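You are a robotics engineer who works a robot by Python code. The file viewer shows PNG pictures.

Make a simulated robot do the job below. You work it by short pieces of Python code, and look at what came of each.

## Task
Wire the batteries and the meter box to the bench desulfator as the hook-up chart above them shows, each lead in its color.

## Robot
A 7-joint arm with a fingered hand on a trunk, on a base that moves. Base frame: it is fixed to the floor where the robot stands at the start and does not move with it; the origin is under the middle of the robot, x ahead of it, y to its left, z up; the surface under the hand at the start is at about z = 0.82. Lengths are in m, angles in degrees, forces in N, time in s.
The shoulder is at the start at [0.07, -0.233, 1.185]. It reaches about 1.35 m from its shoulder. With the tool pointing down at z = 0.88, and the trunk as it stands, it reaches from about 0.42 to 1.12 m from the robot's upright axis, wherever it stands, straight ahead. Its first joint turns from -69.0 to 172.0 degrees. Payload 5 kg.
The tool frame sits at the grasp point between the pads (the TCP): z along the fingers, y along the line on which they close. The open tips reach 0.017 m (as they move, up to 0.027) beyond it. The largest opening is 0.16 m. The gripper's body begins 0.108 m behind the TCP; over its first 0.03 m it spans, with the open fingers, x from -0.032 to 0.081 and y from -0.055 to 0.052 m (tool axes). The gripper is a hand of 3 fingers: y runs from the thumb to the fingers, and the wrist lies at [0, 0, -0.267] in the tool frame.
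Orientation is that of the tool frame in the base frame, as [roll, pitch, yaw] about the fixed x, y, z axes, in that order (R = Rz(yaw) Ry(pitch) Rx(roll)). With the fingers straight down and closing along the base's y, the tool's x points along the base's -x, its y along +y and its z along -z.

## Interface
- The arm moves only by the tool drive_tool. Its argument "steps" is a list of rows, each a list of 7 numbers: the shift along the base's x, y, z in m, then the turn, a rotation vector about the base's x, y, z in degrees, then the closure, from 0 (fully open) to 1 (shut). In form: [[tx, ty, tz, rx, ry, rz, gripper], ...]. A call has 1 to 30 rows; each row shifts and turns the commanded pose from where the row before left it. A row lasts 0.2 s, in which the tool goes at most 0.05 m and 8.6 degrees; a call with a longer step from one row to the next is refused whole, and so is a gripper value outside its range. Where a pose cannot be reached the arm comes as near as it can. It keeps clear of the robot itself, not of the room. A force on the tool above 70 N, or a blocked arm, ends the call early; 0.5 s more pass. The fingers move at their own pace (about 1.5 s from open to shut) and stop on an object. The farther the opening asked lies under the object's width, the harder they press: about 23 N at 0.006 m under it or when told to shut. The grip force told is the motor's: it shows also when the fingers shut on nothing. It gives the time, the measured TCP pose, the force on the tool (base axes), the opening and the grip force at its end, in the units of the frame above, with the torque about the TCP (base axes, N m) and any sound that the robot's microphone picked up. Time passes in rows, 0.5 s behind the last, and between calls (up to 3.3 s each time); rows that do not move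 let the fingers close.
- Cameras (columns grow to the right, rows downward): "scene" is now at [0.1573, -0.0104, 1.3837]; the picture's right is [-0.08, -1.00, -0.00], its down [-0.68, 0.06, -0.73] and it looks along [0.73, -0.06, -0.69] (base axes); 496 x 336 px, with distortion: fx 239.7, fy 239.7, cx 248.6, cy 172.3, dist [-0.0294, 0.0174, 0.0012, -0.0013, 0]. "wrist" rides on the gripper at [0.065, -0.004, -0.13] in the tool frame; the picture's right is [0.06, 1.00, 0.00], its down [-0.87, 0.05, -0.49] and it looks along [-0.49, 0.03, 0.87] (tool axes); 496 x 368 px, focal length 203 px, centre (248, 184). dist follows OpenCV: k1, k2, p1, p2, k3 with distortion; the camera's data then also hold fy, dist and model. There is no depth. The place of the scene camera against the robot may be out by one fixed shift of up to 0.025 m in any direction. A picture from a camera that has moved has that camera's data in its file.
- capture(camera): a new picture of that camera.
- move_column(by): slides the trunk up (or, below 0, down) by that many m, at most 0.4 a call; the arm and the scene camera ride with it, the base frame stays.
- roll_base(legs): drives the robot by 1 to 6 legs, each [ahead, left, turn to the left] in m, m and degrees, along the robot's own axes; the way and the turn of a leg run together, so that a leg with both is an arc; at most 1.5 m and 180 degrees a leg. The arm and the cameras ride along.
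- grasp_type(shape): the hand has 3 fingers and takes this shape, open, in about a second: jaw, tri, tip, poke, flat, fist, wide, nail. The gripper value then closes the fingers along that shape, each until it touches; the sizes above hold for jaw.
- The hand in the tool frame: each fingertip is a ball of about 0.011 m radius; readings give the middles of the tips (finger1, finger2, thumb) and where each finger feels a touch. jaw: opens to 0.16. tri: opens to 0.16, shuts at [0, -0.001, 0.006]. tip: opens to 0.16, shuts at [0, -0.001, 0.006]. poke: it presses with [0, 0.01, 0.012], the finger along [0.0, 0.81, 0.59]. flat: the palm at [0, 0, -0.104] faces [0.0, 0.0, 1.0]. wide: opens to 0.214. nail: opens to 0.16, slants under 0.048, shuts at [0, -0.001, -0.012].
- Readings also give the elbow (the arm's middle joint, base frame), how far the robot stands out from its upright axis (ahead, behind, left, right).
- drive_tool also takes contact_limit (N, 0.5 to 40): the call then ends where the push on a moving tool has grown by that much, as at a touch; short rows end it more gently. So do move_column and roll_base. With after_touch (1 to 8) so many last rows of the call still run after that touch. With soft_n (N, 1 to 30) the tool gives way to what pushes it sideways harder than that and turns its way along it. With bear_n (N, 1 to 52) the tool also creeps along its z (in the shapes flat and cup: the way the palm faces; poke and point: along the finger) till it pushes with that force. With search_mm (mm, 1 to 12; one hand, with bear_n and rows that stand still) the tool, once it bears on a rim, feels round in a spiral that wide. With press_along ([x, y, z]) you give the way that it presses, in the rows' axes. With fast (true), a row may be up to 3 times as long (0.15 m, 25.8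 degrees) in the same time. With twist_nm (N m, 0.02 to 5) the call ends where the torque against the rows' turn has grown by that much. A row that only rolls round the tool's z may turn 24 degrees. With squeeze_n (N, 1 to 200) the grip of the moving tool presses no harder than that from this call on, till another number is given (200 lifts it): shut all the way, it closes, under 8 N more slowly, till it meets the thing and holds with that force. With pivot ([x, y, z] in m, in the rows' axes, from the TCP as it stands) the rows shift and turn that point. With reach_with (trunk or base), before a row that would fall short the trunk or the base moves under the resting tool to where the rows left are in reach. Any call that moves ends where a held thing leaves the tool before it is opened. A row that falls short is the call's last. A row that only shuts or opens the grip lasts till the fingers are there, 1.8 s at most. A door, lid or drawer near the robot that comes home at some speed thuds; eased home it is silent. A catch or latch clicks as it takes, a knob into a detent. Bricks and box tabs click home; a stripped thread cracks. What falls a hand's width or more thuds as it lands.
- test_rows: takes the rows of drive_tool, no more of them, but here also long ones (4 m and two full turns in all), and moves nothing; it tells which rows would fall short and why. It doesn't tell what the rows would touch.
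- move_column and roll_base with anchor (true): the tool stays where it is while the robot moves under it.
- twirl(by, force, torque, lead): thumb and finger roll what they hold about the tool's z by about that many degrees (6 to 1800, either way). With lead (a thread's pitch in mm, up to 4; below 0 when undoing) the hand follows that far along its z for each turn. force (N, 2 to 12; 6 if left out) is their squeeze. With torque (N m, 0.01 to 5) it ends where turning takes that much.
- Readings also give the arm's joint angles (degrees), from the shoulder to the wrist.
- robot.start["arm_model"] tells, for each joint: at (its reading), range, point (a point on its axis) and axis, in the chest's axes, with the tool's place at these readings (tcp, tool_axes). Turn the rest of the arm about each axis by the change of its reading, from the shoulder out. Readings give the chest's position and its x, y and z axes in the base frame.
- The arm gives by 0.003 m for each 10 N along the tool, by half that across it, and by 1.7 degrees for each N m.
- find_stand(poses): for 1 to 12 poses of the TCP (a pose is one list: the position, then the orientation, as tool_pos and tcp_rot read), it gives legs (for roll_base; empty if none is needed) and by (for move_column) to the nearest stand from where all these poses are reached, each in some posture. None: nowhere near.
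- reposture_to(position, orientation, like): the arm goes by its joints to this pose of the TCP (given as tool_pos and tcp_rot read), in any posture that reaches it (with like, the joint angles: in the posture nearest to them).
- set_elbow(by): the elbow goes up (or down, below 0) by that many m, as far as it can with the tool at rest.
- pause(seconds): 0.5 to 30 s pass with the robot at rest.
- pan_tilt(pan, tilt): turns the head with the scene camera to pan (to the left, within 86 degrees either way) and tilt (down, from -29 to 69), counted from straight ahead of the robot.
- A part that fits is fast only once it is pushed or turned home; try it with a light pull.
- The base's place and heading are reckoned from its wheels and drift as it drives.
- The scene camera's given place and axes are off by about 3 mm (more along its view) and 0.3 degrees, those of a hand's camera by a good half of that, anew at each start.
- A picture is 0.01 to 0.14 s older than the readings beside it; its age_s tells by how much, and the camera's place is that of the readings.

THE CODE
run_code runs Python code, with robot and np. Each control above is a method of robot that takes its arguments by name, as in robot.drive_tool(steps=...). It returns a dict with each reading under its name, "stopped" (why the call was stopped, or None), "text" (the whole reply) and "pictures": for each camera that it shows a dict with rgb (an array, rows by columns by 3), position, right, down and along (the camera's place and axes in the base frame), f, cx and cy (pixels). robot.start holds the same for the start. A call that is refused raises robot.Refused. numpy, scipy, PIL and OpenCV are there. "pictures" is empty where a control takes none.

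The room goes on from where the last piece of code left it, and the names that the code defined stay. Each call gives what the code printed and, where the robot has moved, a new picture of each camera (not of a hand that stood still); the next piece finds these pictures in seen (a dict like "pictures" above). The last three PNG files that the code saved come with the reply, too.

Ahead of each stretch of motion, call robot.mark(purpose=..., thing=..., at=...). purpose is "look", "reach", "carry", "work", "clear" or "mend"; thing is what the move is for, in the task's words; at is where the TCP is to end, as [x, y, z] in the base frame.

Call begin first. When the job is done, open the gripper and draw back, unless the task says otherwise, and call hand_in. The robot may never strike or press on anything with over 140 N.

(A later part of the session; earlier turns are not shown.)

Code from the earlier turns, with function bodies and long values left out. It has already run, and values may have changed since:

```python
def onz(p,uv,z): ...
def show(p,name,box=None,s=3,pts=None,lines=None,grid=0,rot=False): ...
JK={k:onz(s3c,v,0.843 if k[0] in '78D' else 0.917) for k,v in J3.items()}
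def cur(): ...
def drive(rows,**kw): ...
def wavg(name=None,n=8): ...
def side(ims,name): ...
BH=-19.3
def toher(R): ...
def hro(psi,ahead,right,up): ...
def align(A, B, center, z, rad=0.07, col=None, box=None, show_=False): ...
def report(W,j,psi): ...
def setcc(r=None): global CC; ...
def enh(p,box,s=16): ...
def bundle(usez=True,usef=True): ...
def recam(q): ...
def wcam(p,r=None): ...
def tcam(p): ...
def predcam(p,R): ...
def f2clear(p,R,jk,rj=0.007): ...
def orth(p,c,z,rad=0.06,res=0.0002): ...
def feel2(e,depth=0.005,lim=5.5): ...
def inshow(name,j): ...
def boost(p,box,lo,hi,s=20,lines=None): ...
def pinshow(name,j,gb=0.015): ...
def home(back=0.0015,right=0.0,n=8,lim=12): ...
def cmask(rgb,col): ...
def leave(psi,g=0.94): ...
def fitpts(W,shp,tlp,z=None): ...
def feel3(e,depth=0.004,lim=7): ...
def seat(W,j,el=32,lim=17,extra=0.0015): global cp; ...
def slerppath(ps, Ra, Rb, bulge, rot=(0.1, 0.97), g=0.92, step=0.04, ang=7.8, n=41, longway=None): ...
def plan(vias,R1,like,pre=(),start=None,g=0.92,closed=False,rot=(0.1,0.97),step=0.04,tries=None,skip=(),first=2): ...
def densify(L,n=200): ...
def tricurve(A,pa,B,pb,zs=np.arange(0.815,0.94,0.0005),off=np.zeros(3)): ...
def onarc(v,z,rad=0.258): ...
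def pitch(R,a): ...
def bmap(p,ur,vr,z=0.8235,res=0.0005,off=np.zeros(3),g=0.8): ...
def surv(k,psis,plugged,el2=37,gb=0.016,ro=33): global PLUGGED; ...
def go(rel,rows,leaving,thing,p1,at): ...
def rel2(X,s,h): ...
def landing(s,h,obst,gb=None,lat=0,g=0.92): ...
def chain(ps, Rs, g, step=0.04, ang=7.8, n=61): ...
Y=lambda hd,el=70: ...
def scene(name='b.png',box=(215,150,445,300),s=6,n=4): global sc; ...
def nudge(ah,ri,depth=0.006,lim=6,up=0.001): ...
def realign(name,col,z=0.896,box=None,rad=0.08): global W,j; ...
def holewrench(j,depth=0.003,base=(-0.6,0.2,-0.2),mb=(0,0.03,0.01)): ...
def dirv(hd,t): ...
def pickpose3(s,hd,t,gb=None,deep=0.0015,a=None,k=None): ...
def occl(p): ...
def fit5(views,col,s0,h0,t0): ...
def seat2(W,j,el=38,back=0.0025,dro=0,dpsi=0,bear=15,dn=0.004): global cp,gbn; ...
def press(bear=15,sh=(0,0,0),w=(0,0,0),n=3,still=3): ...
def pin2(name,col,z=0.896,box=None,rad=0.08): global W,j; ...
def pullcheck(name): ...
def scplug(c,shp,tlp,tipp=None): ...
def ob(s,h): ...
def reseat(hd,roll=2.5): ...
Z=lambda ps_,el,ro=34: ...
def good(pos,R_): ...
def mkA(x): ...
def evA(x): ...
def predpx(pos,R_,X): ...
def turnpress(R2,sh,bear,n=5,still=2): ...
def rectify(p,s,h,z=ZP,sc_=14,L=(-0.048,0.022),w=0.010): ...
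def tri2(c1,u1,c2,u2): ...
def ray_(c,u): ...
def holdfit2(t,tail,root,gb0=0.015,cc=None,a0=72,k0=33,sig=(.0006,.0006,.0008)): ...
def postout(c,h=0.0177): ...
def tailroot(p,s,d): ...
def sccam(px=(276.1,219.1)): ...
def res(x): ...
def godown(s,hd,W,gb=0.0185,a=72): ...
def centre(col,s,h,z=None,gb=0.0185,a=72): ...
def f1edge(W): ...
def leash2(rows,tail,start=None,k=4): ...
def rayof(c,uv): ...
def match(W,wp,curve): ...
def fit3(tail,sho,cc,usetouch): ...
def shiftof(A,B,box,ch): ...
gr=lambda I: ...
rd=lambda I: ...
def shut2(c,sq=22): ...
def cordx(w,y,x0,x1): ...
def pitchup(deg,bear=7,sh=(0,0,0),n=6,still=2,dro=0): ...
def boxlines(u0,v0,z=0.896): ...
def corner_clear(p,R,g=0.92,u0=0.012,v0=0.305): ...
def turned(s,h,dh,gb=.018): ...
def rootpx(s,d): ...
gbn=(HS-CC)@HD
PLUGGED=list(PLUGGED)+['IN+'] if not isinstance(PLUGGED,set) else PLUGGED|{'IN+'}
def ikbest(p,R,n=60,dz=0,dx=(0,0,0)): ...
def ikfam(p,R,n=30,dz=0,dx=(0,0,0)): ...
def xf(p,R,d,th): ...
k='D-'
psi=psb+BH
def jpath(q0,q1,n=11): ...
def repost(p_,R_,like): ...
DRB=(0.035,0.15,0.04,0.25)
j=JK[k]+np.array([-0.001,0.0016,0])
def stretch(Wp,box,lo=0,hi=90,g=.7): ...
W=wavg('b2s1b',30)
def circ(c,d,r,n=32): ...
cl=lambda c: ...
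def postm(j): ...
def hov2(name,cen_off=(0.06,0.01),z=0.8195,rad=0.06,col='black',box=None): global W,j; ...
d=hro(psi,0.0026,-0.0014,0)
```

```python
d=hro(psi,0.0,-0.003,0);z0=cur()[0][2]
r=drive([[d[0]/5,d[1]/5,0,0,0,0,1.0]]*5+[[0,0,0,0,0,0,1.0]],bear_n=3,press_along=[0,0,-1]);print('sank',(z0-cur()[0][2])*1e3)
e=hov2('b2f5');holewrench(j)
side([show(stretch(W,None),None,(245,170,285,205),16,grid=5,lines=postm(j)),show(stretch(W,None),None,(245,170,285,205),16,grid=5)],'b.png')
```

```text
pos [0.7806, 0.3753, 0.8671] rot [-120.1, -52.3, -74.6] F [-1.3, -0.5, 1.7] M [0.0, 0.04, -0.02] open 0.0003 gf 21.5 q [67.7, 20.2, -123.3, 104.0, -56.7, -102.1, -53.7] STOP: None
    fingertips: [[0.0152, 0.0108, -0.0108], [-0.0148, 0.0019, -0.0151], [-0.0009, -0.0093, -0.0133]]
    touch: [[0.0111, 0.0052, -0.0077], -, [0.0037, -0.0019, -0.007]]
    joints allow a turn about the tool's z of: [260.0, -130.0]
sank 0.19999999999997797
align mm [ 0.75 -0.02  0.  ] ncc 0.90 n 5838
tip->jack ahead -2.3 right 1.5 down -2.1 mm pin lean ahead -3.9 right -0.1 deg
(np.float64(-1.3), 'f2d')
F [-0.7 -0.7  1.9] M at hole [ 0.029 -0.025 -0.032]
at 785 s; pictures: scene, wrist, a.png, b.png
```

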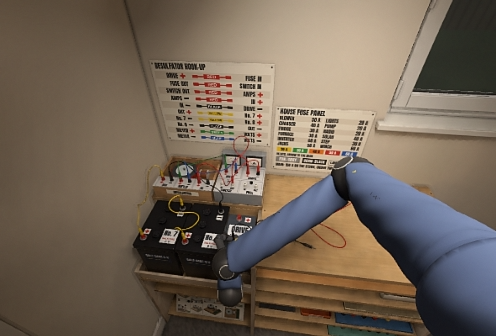

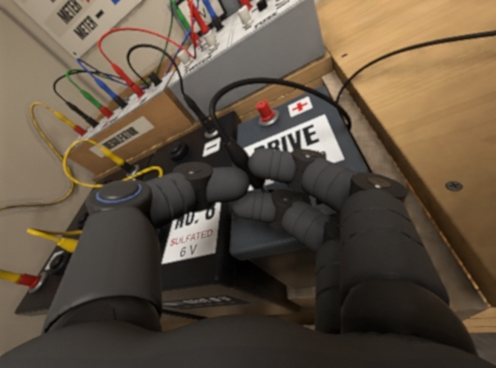

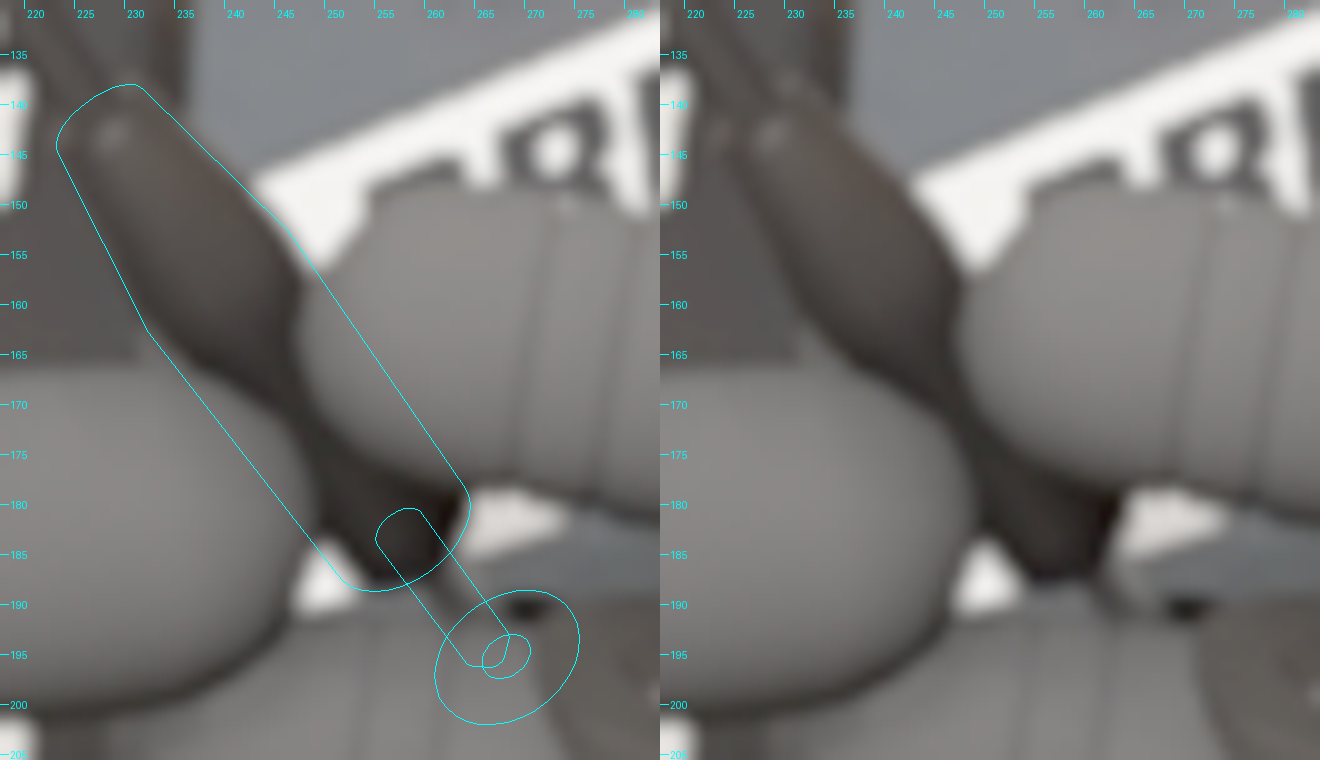

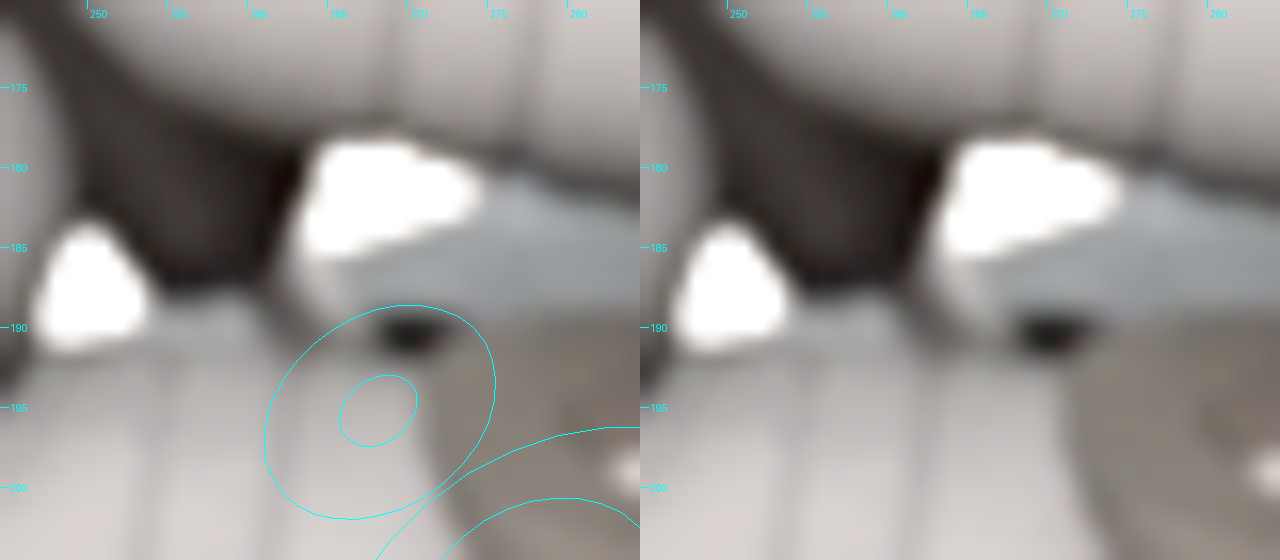

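```python
def wiggle(pts,bear=4,still=2):
    z0=cur()[0][2];pts=np.array([(0,0)]+list(pts),float)*1e-3
    rows=[[*map(float,hro(psi,*(pts[i+1]-pts[i]),0)),0,0,0,1.0] for i in range(len(pts)-1)]+[[0,0,0,0,0,0,1.0]]*still
    r=drive(rows,bear_n=bear,press_along=[0,0,-1]);print('sank %.1f'%((z0-cur()[0][2])*1e3));return r
wiggle([(-0.5,0.4),(-1.0,0.8),(-1.6,1.0),(-2.2,1.0)])
e=hov2('b2f6');holewrench(j)
side([show(stretch(W,None),None,(245,170,285,205),16,grid=5,lines=postm(j)),show(stretch(W,None),None,(245,170,285,205),16,grid=5)],'b.png')
```

```text
pos [0.7792, 0.3766, 0.8651] rot [-119.9, -52.4, -74.6] F [2.2, 0.1, 4.2] M [-0.01, 0.02, 0.02] open 0.0003 gf 21.9 q [67.6, 20.2, -123.3, 104.0, -56.6, -102.4, -53.7] STOP: None
    mean force: [1.93, 0.42, 3.99]
    fingertips: [[0.0152, 0.0108, -0.0108], [-0.0148, 0.0019, -0.0151], [-0.0009, -0.0093, -0.0133]]
    touch: [[0.011, 0.005, -0.0084], -, [0.0046, -0.0015, -0.006]]
    joints allow a turn about the tool's z of: [260.0, -130.0]
sank 2.0
align mm [-0.52  0.38 -0.  ] ncc 0.90 n 6128
tip->jack ahead -2.4 right 1.4 down -3.3 mm pin lean ahead -3.7 right -0.1 deg
(np.float64(-2.1), 'f2d')
F [ 2.8 -0.1  4.4] M at hole [ 0.025  0.007 -0.012]
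at 787 s; pictures: scene, wrist, a.png, b.png
```

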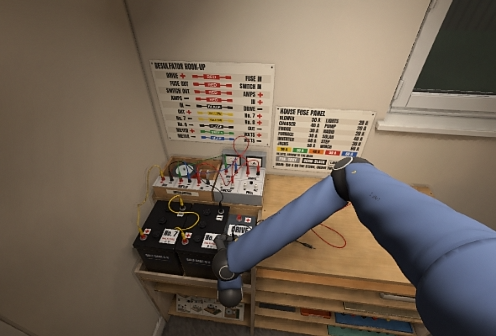

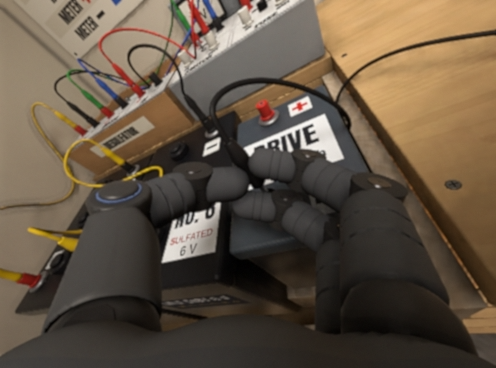

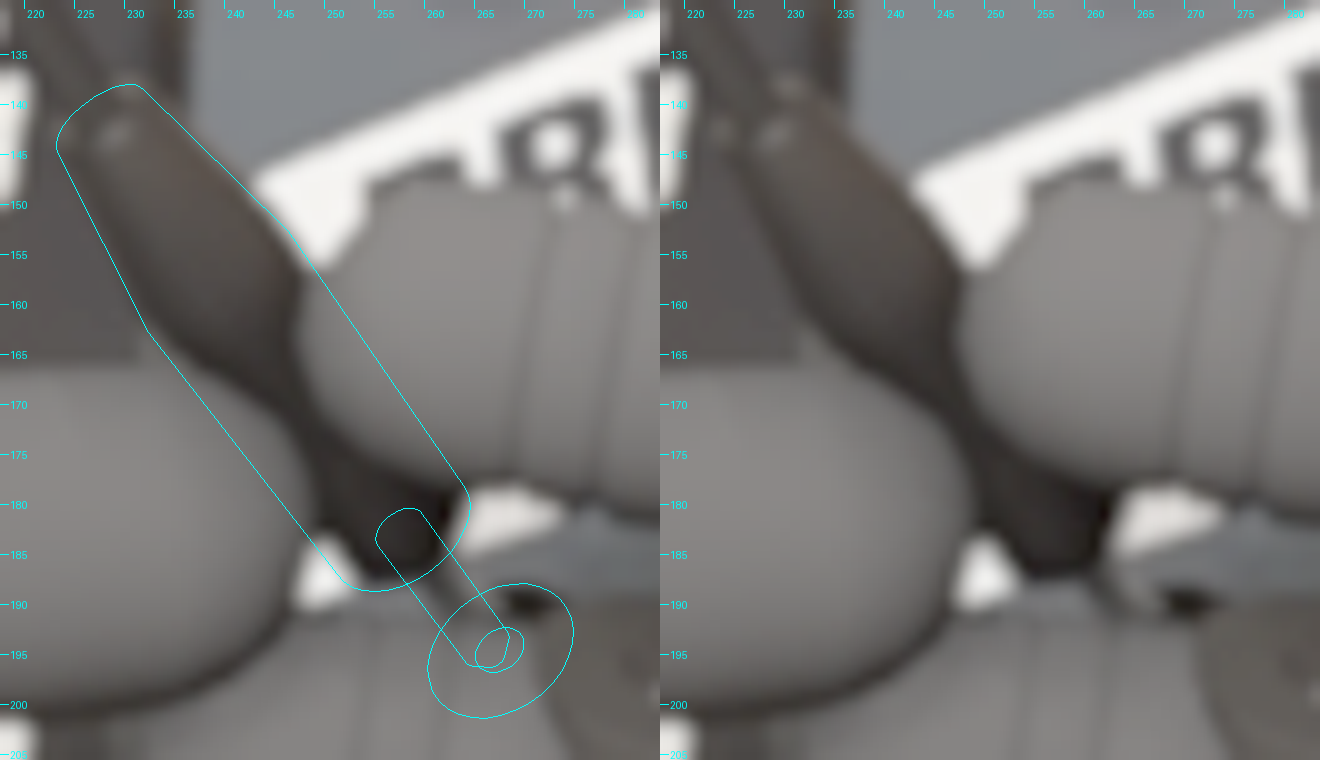

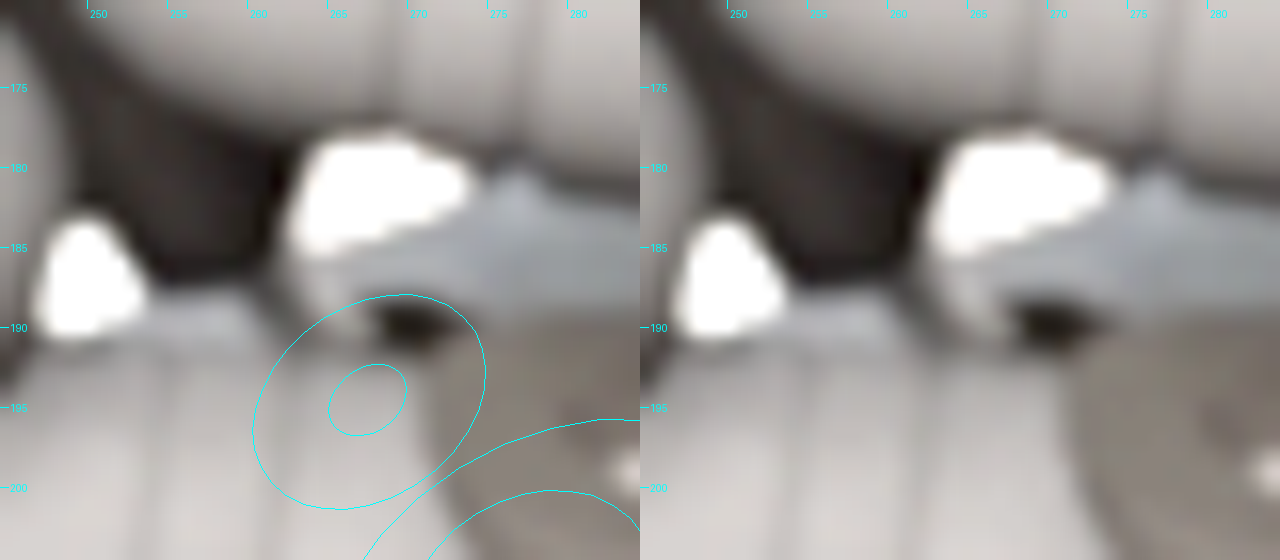

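```python
wiggle([(0.5,0),(1.0,-0.2),(1.4,-0.4)],bear=7,still=3)
e=hov2('b2f7');holewrench(j)
side([show(stretch(W,None),None,(245,170,285,205),16,grid=5,lines=postm(j)),show(stretch(W,None),None,(245,170,285,205),16,grid=5)],'b.png')
```

```text
pos [0.7785, 0.3757, 0.8647] rot [-120.1, -52.2, -74.5] F [-0.9, 0.8, 4.4] M [-0.03, 0.08, -0.02] open 0.0003 gf 21.5 q [67.6, 20.0, -123.6, 103.6, -56.7, -102.1, -53.4] STOP: None
    mean force: [-1.07, 0.34, 3.24]
    fingertips: [[0.0152, 0.0108, -0.0108], [-0.0148, 0.0019, -0.0151], [-0.0009, -0.0093, -0.0133]]
    touch: [[0.0112, 0.0047, -0.0084], -, [0.0041, -0.0022, -0.0072]]
    joints allow a turn about the tool's z of: [260.0, -130.0]
sank 0.4
align mm [ 0.65 -0.03  0.01] ncc 0.91 n 6390
tip->jack ahead -1.0 right 1.6 down -4.6 mm pin lean ahead -3.9 right -0.2 deg
(np.float64(-1.6), 'f2d')
F [-0.3  0.6  4.6] M at hole [-0.01   0.008 -0.023]
at 788 s; pictures: scene, wrist, a.png, b.png
```

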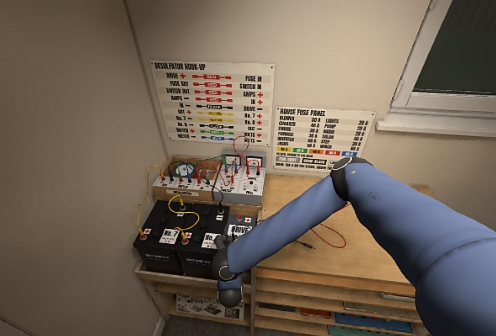

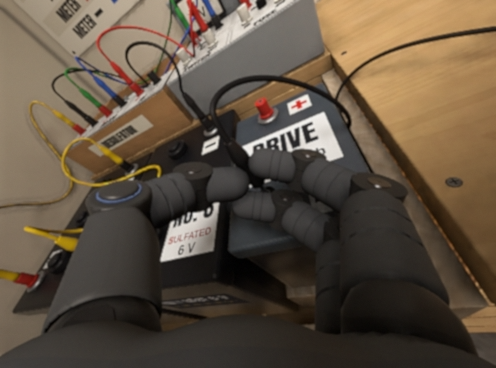

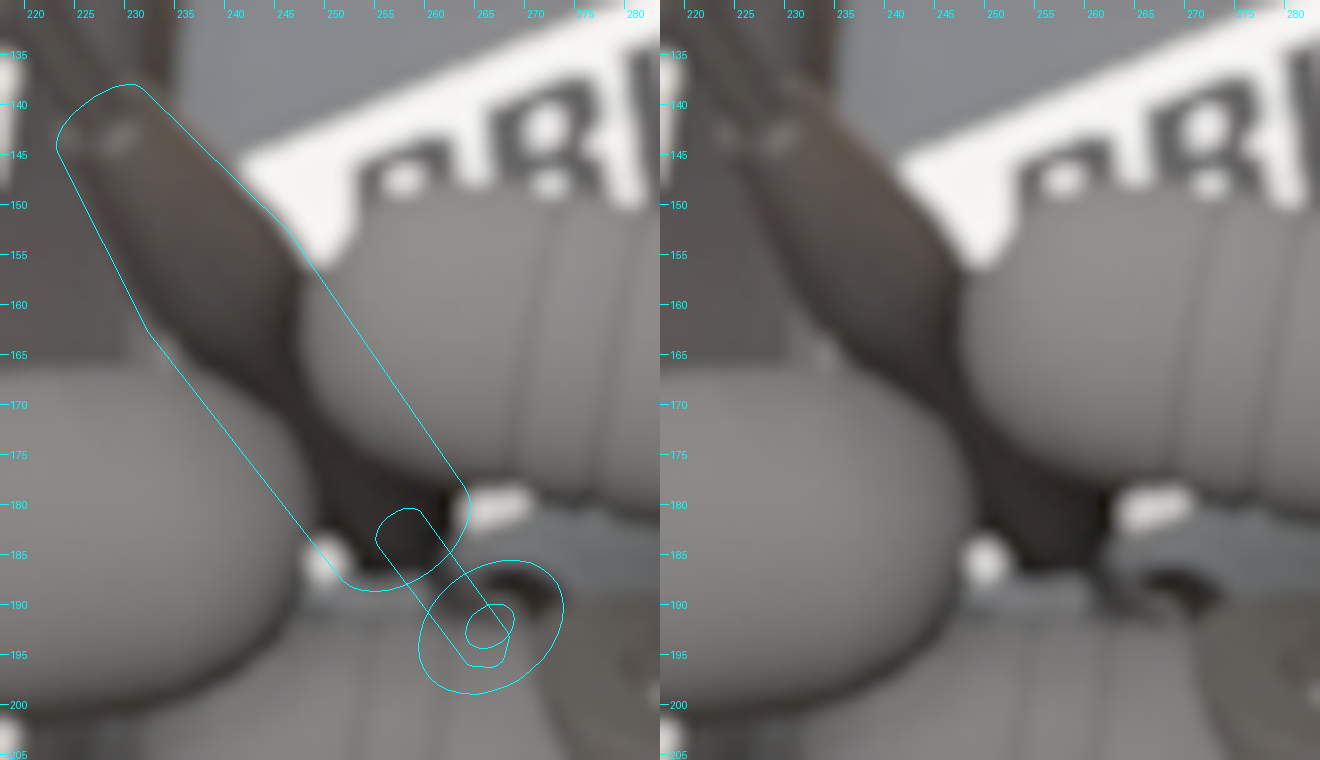

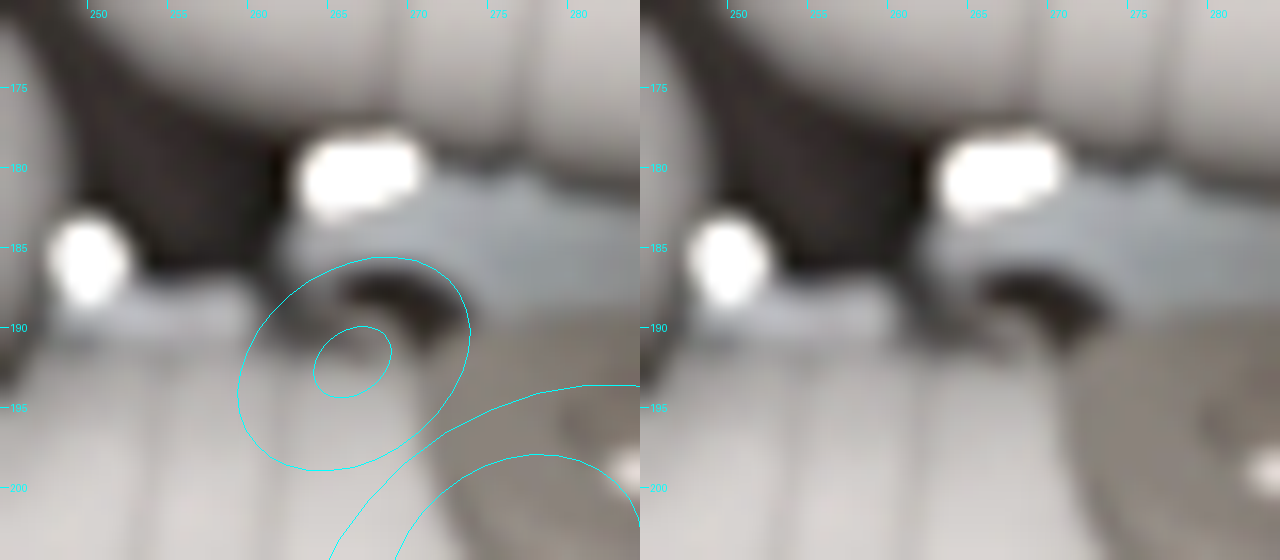

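```python
z0=cur()[0][2]
print(pitchup(8,7,sh=hro(psi,0.0,0,0),n=5,still=1));print('sank',(z0-cur()[0][2])*1e3)
e=hov2('b2f8');holewrench(j)
side([show(stretch(W,None),None,(245,170,285,205),16,grid=5,lines=postm(j)),show(stretch(W,None),None,(245,170,285,205),16,grid=5)],'b.png')
```

```text
pos [0.7802, 0.3762, 0.8609] rot [-130.6, -48.6, -66.6] F [2.0, -0.2, 7.3] M [-0.04, 0.02, 0.0] open 0.0003 gf 21.7 q [68.5, 22.0, -120.2, 105.9, -58.4, -93.8, -55.3] STOP: None
    fingertips: [[0.0153, 0.0111, -0.0097], [-0.0148, 0.0019, -0.0151], [-0.0009, -0.0093, -0.0133]]
    touch: [[0.0102, 0.0049, -0.0076], -, [0.0045, -0.0032, -0.0066]]
    joints allow a turn about the tool's z of: [290.0, -130.0]
False
sank 3.8000000000000256
align mm [-0.    0.27 -0.  ] ncc 0.93 n 7984
tip->jack ahead 0.8 right 1.7 down -6.2 mm pin lean ahead -11.5 right -0.1 deg
(np.float64(-1.2), 'f2d')
F [ 2.6 -0.4  7.5] M at hole [ 0.021 -0.041 -0.033]
at 790 s; pictures: scene, wrist, a.png, b.png
```

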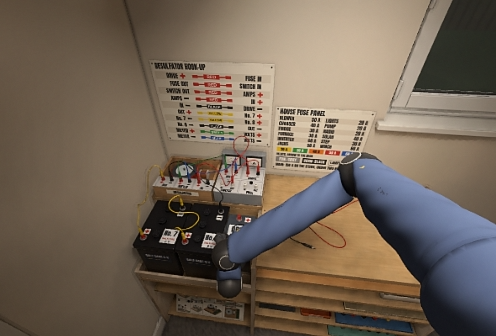

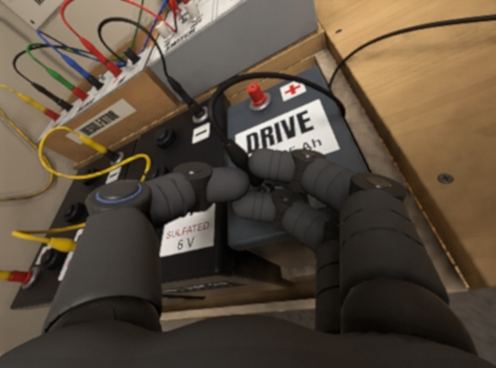

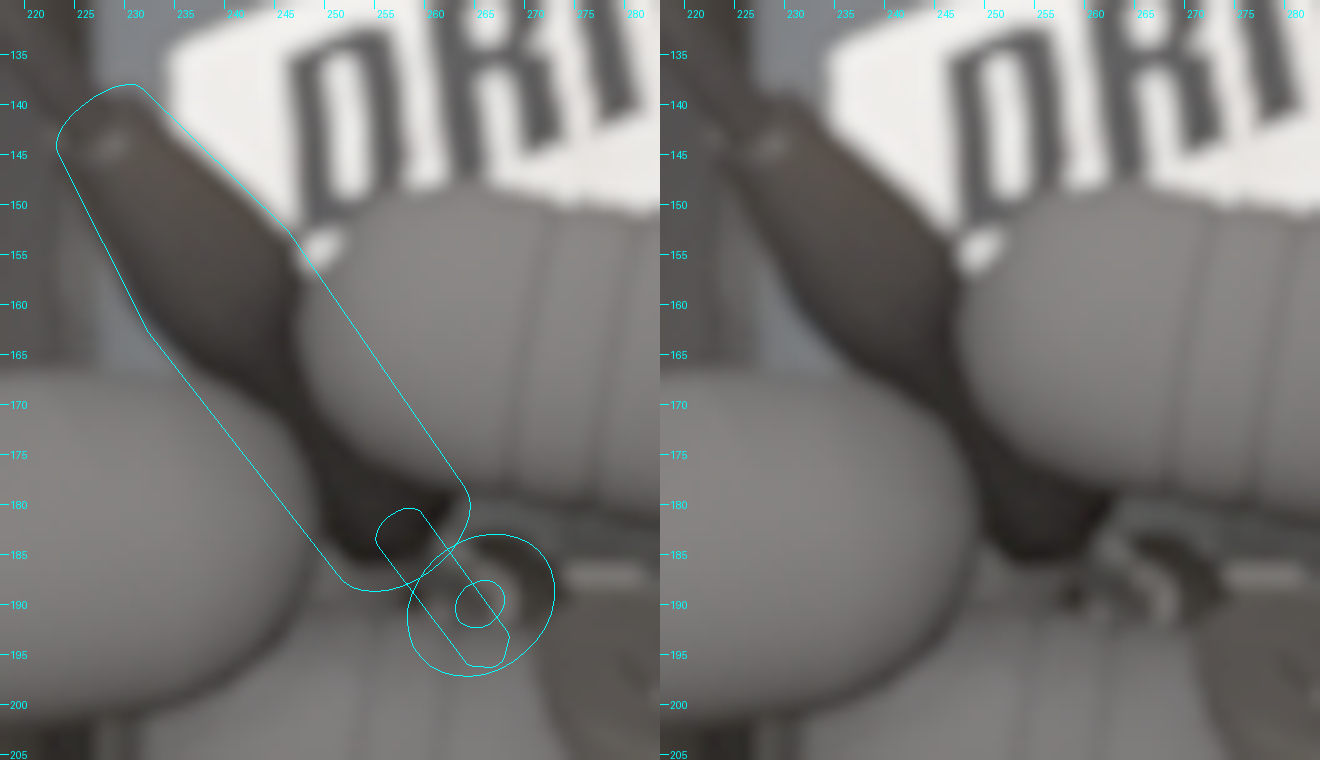

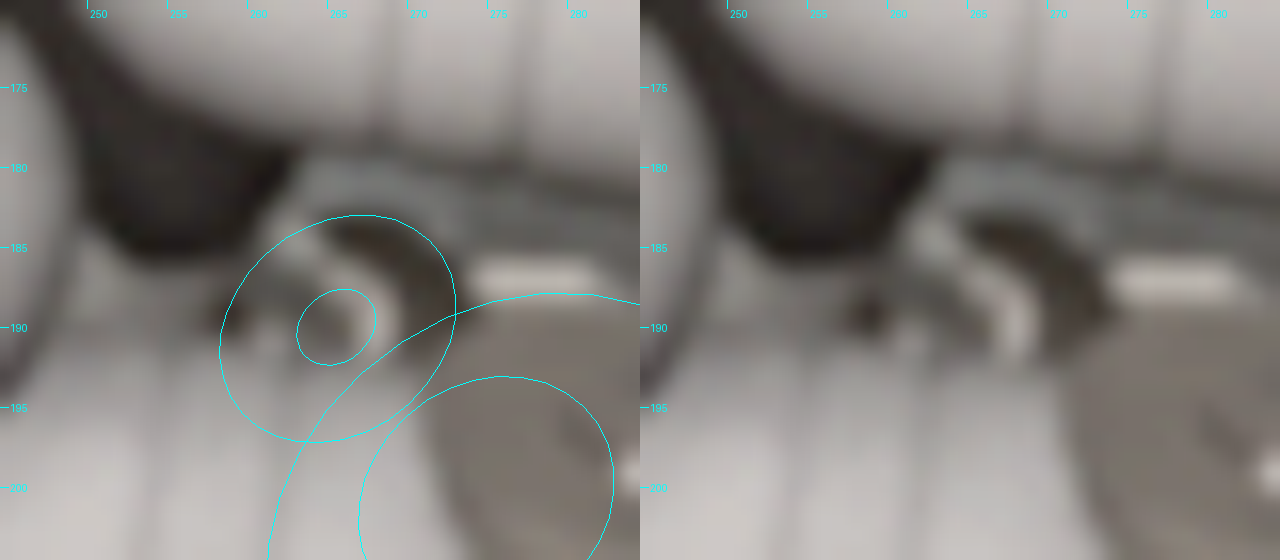

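```python
setcc();HS,HD=holdfit2(tcam(W),np.array((227.7,143.0)),np.array((259.3,184.3)),gb0=.014,a0=68)
j=onz(W,(264.7,190),JK[k][2]-0.002);report(W,j,psi);print(toher(cur()[1]))
JK[k]=j.copy();W0=W
print(seat2(W,j+hro(psi,0,-0.0008,0),el=36,back=0.0,dn=0.003))
def pin3(name):
    global W,j
    W=wavg(name,12);dx=align(W0,W,JK[k]+hro(BH,0.06,0.01,0),0.8185,0.06,'black',DRB);j=JK[k]+dx*[1,1,0]
    W=pinshow(name,j,gb=gbn);return holewrench(j)
pin3('b2s2')
```

```text
hold [ 0.0083  0.0015 -0.0063 69.0635 32.3835  0.0134] res [ 1.   1.2  0.6 -0.2 -0.2  0.2 -0.4  0.3] tip [-0.0149  0.0162  0.0042]
tip->jack ahead -1.8 right 1.5 down -4.1 mm pin lean ahead -4.5 right -1.2 deg
[-9.3379 25.4907 33.7979]
pinch->jack ahead -4.2 right 0.1, to go 11.8
pos [0.777, 0.3762, 0.8579] rot [-142.0, -42.5, -58.4] F [8.3, -2.7, 8.9] M [-0.09, -0.2, 0.05] open 0.0003 gf 21.7 q [68.7, 24.8, -114.7, 107.9, -61.8, -83.1, -57.5] STOP: None
    fingertips: [[0.0153, 0.0111, -0.0097], [-0.0148, 0.0019, -0.0151], [-0.0009, -0.0093, -0.0133]]
    touch: [[0.0106, 0.005, -0.0041], -, [0.0044, -0.0035, -0.0062]]
    joints allow a turn about the tool's z of: [360.0, -160.0]
F [ 8.9 -2.9  9.1] M at hole [ 0.008 -0.131 -0.025]
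pos [0.7747, 0.3758, 0.8557] rot [-142.0, -42.5, -58.4] F [6.3, -3.5, 11.9] M [-0.09, -0.11, 0.04] open 0.0003 gf 22.3 q [69.0, 24.4, -115.5, 107.7, -61.3, -83.0, -57.3] STOP: None
    mean force: [7.29, -2.4, 11.0]
    fingertips: [[0.0153, 0.0111, -0.0097], [-0.0148, 0.0019, -0.0151], [-0.0009, -0.0093, -0.0133]]
    touch: [[0.0111, 0.005, -0.0054], -, [0.0049, -0.0026, -0.0066]]
    joints allow a turn about the tool's z of: [360.0, -160.0]
False
align mm [-1.5   0.04 -0.06] ncc 0.94 n 7885
pinch rel jack mm: ahead 2.9 right -0.7 up 19.8 (np.float64(2.5), 'f2d')
F [ 6.9 -3.7 12.1] M at hole [ 0.034 -0.096 -0.027]
at 792 s; pictures: scene, wrist, a.png
```

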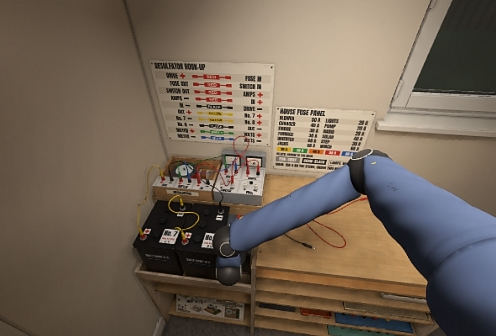

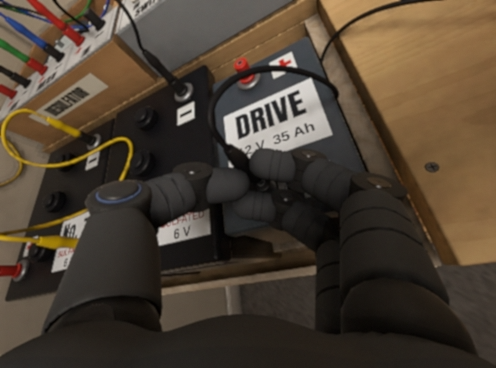

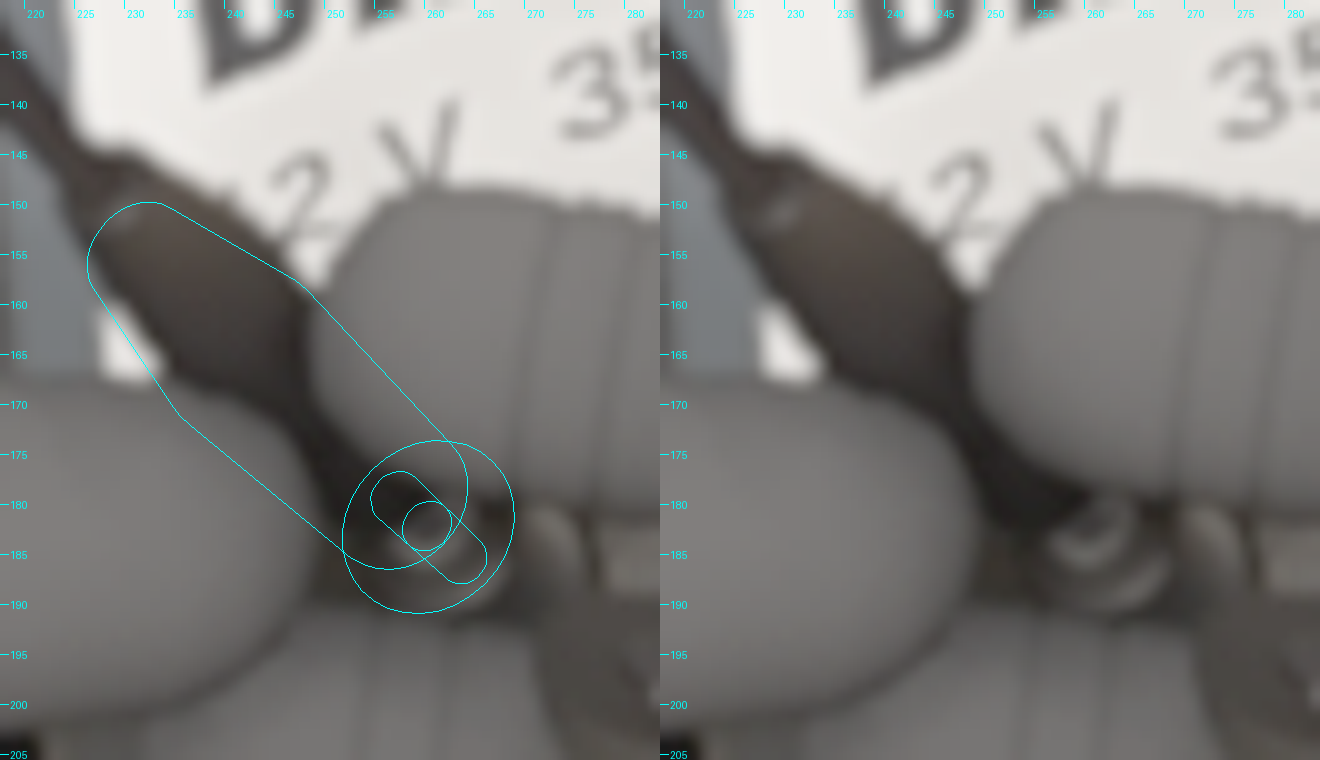

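```python
print(press(15,sh=hro(psi,0.003,0.001,0),w=(0.3,-2.0,0),n=4,still=3))
pin3('b2s3')
```

```text
pos [0.7764, 0.3751, 0.8556] rot [-140.2, -43.3, -59.4] F [1.9, 1.0, 15.3] M [-0.1, -0.12, 0.05] open 0.0003 gf 22.4 q [70.6, 23.4, -118.9, 107.6, -58.8, -83.7, -56.4] STOP: None
    mean force: [1.36, 1.35, 12.56]
    fingertips: [[0.0152, 0.0113, -0.0109], [-0.0148, 0.0019, -0.0151], [0.0008, -0.0092, -0.0137]]
    touch: [[0.0098, 0.005, -0.0053], -, [0.0034, -0.003, -0.0076]]
    joints allow a turn about the tool's z of: [360.0, -160.0]
False
align mm [ 0.61 -0.38  0.  ] ncc 0.95 n 7842
pinch rel jack mm: ahead 1.5 right -0.0 up 19.6 (np.float64(2.8), 'f2d')
F [ 2.5  0.8 15.5] M at hole [-0.023 -0.176  0.029]
at 794 s; pictures: scene, wrist, a.png
```

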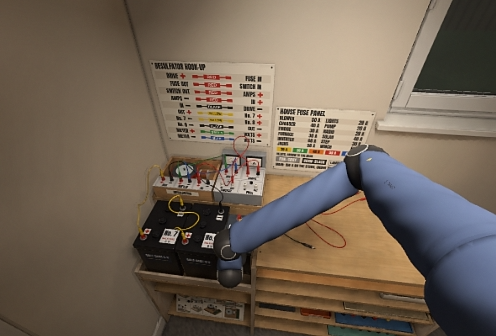

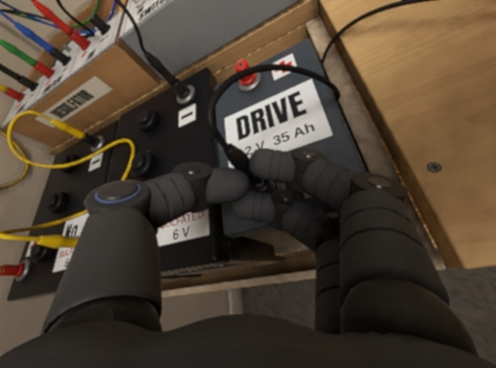

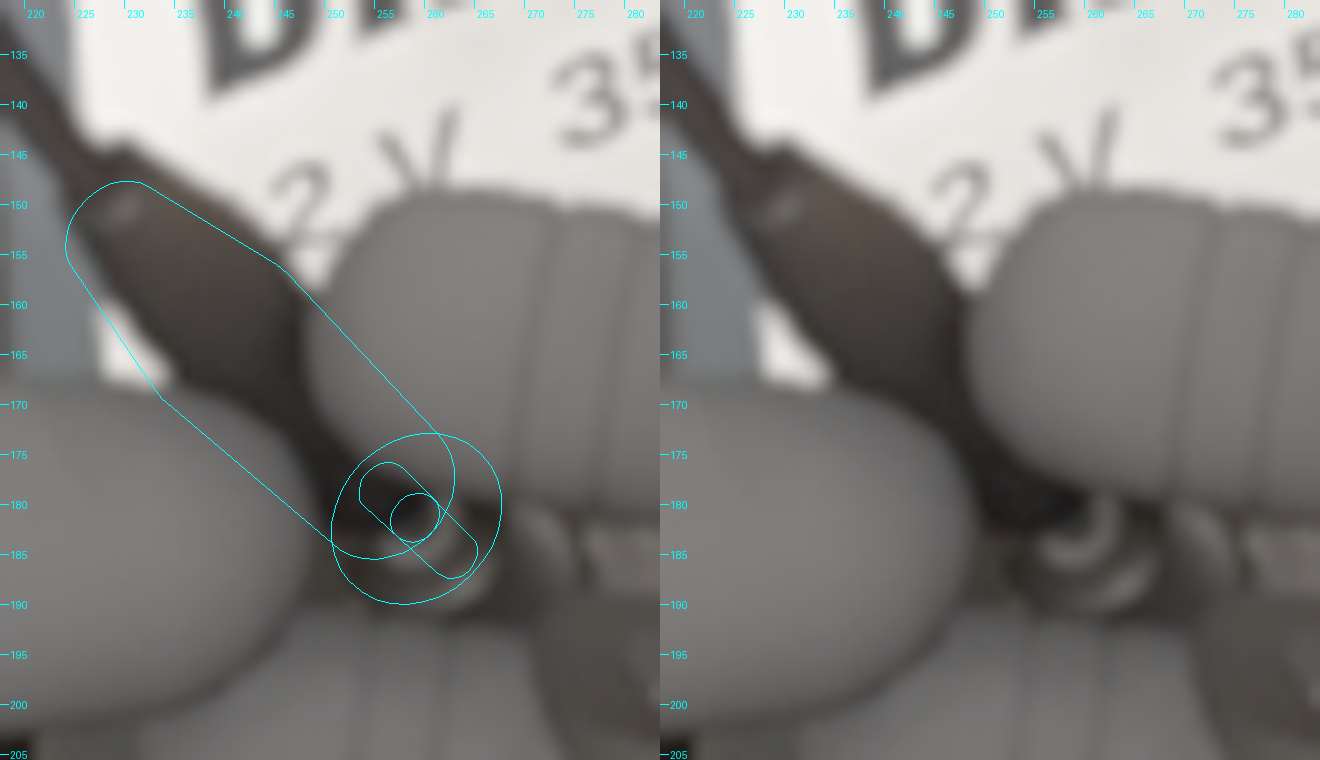

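```python
print(press(15,sh=hro(psi,0.0003,0.0,0),w=(-0.5,-3.5,0),n=4,still=4))
pin3('b2s4')
```

```text
pos [0.7757, 0.3751, 0.8519] rot [-136.2, -45.0, -62.3] F [3.0, 1.2, 13.3] M [-0.09, -0.08, 0.0] open 0.0003 gf 22.0 q [70.9, 22.2, -121.9, 107.0, -56.7, -87.4, -55.2] STOP: None
    mean force: [1.63, 0.81, 11.55]
    fingertips: [[0.0152, 0.0113, -0.0109], [-0.0148, 0.0019, -0.0151], [0.0008, -0.0092, -0.0137]]
    touch: [[0.0107, 0.0042, -0.0056], -, [0.0035, -0.0029, -0.0078]]
    joints allow a turn about the tool's z of: [350.0, -140.0]
False
align mm [-1.68 -0.23 -0.05] ncc 0.99 n 7810
pinch rel jack mm: ahead 1.7 right 0.4 up 15.9 (np.float64(0.5), 'f2d')
F [ 3.6  1.  13.5] M at hole [-0.025 -0.147 -0.024]
at 796 s; pictures: scene, wrist, a.png
```

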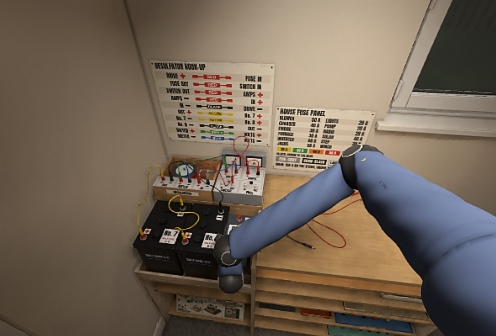

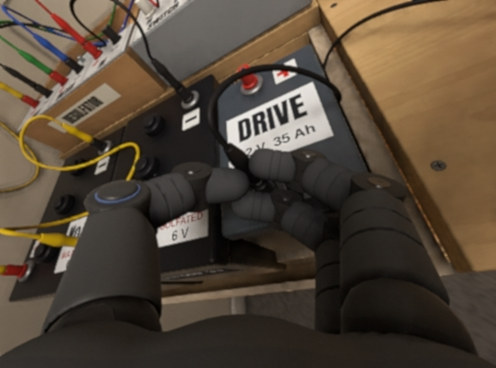

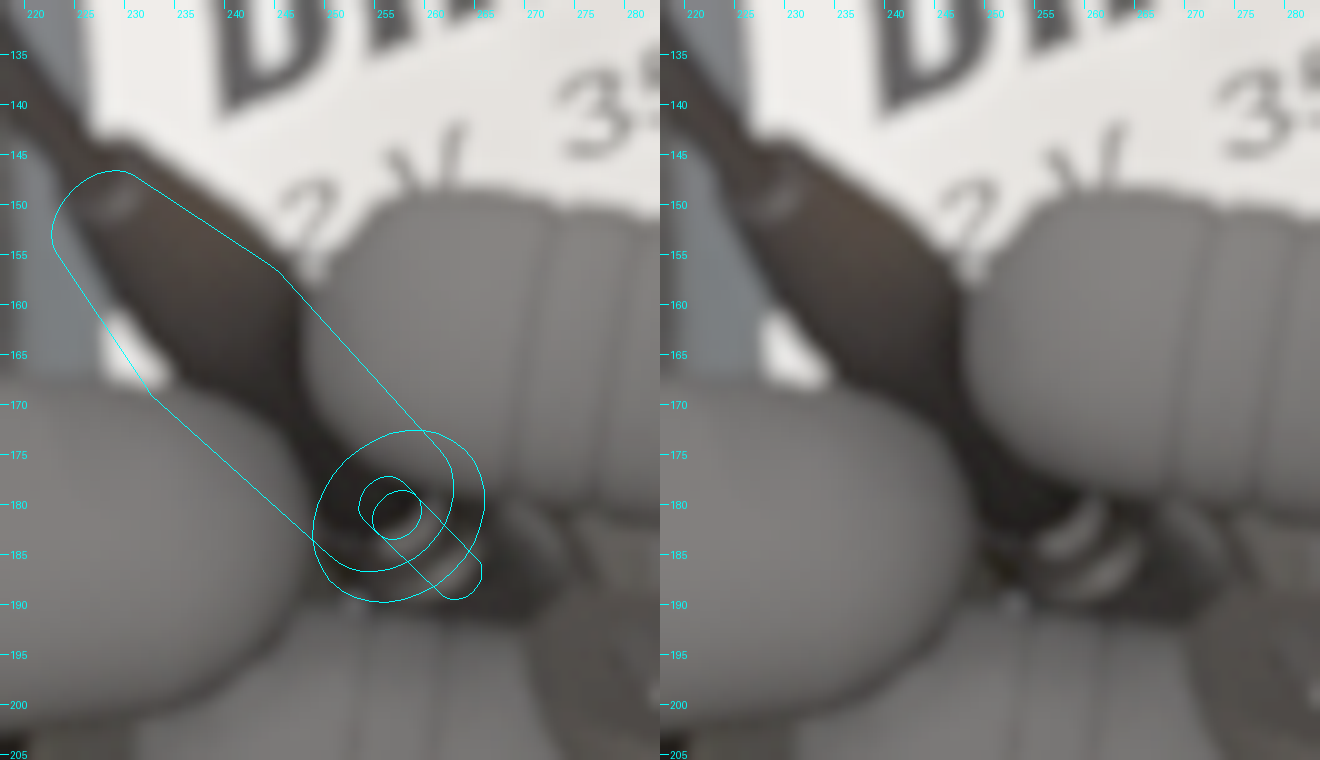

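```python
print(press(15,sh=hro(psi,0.0006,0.0,0),w=(-0.3,-1.5,0),n=3,still=4))
pin3('b2s5')
```

```text
pos [0.7757, 0.3752, 0.8491] rot [-134.5, -45.9, -63.3] F [2.5, 1.5, 9.1] M [-0.06, -0.03, 0.02] open 0.0003 gf 21.6 q [70.7, 21.4, -123.0, 106.2, -56.1, -89.0, -54.6] STOP: None
    mean force: [0.32, 0.95, 9.33]
    fingertips: [[0.0152, 0.0113, -0.0109], [-0.0154, 0.0014, -0.0147], [0.0008, -0.0092, -0.0137]]
    touch: [[0.0107, 0.005, -0.006], -, [0.0046, -0.0031, -0.0081]]
    joints allow a turn about the tool's z of: [340.0, -140.0]
    heard: snap
True
align mm [-0.37  0.4  -0.02] ncc 0.99 n 7823
pinch rel jack mm: ahead 1.1 right 0.6 up 12.4 (np.float64(0.4), 'f2d')
F [3.1 1.3 9.3] M at hole [-0.023 -0.076 -0.   ]
at 797 s; pictures: scene, wrist, a.png
```

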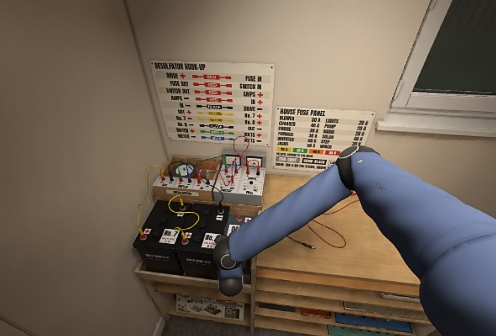

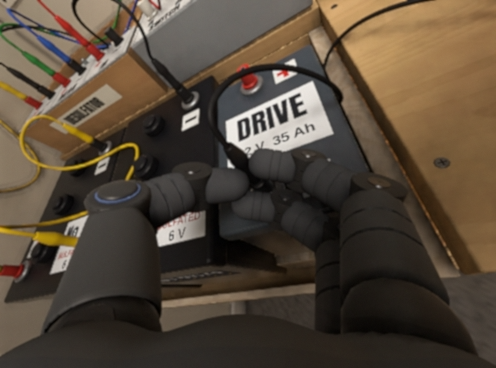

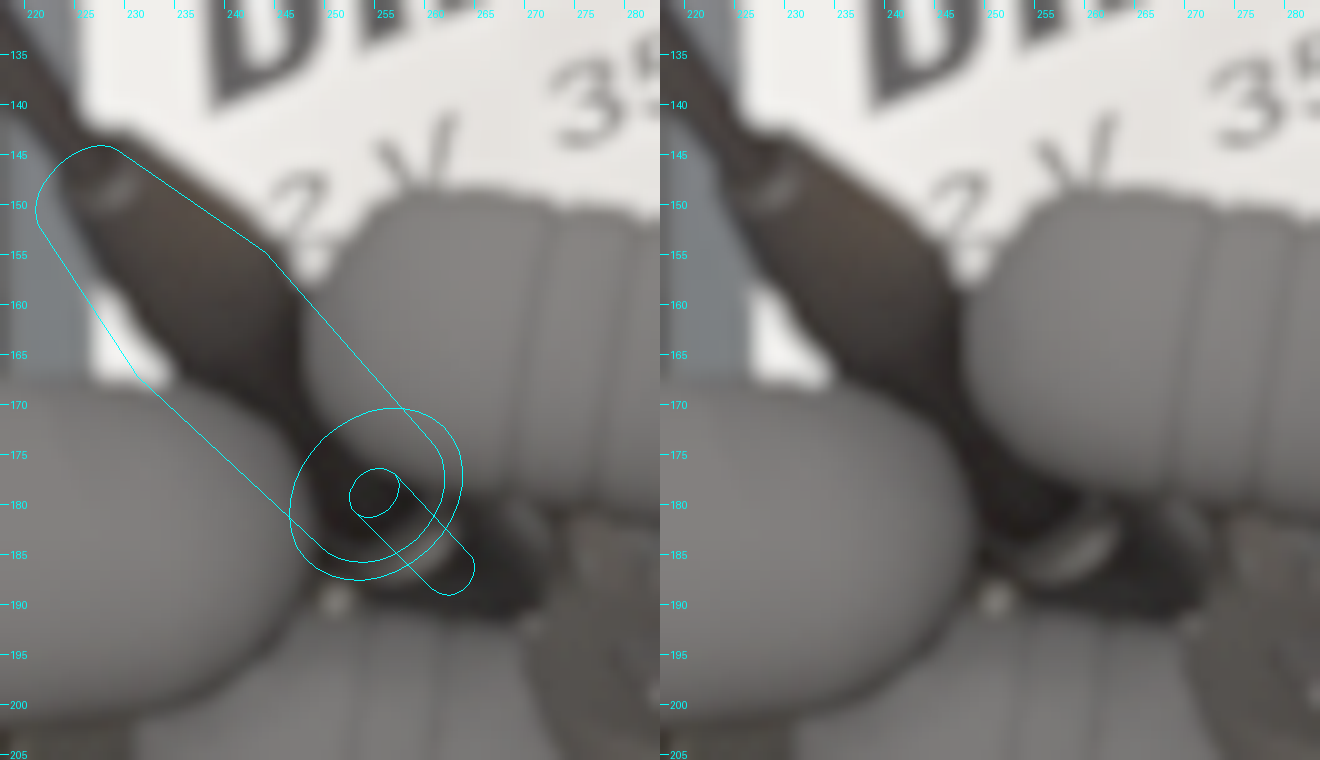

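```python
pullcheck('D-');PLUGGED=set(PLUGGED)|{'D-'};JK[k]=j.copy()
sc=scene('b.png',(265,195,355,275),11,16)
```

```text
pull: F0 0.0 rose 0.3 mm F [0.5, 0.9, -2.2] [] stopped in row 2: 
noise 0.7288105187802871
at 799 s; pictures: scene, wrist, b.png
```

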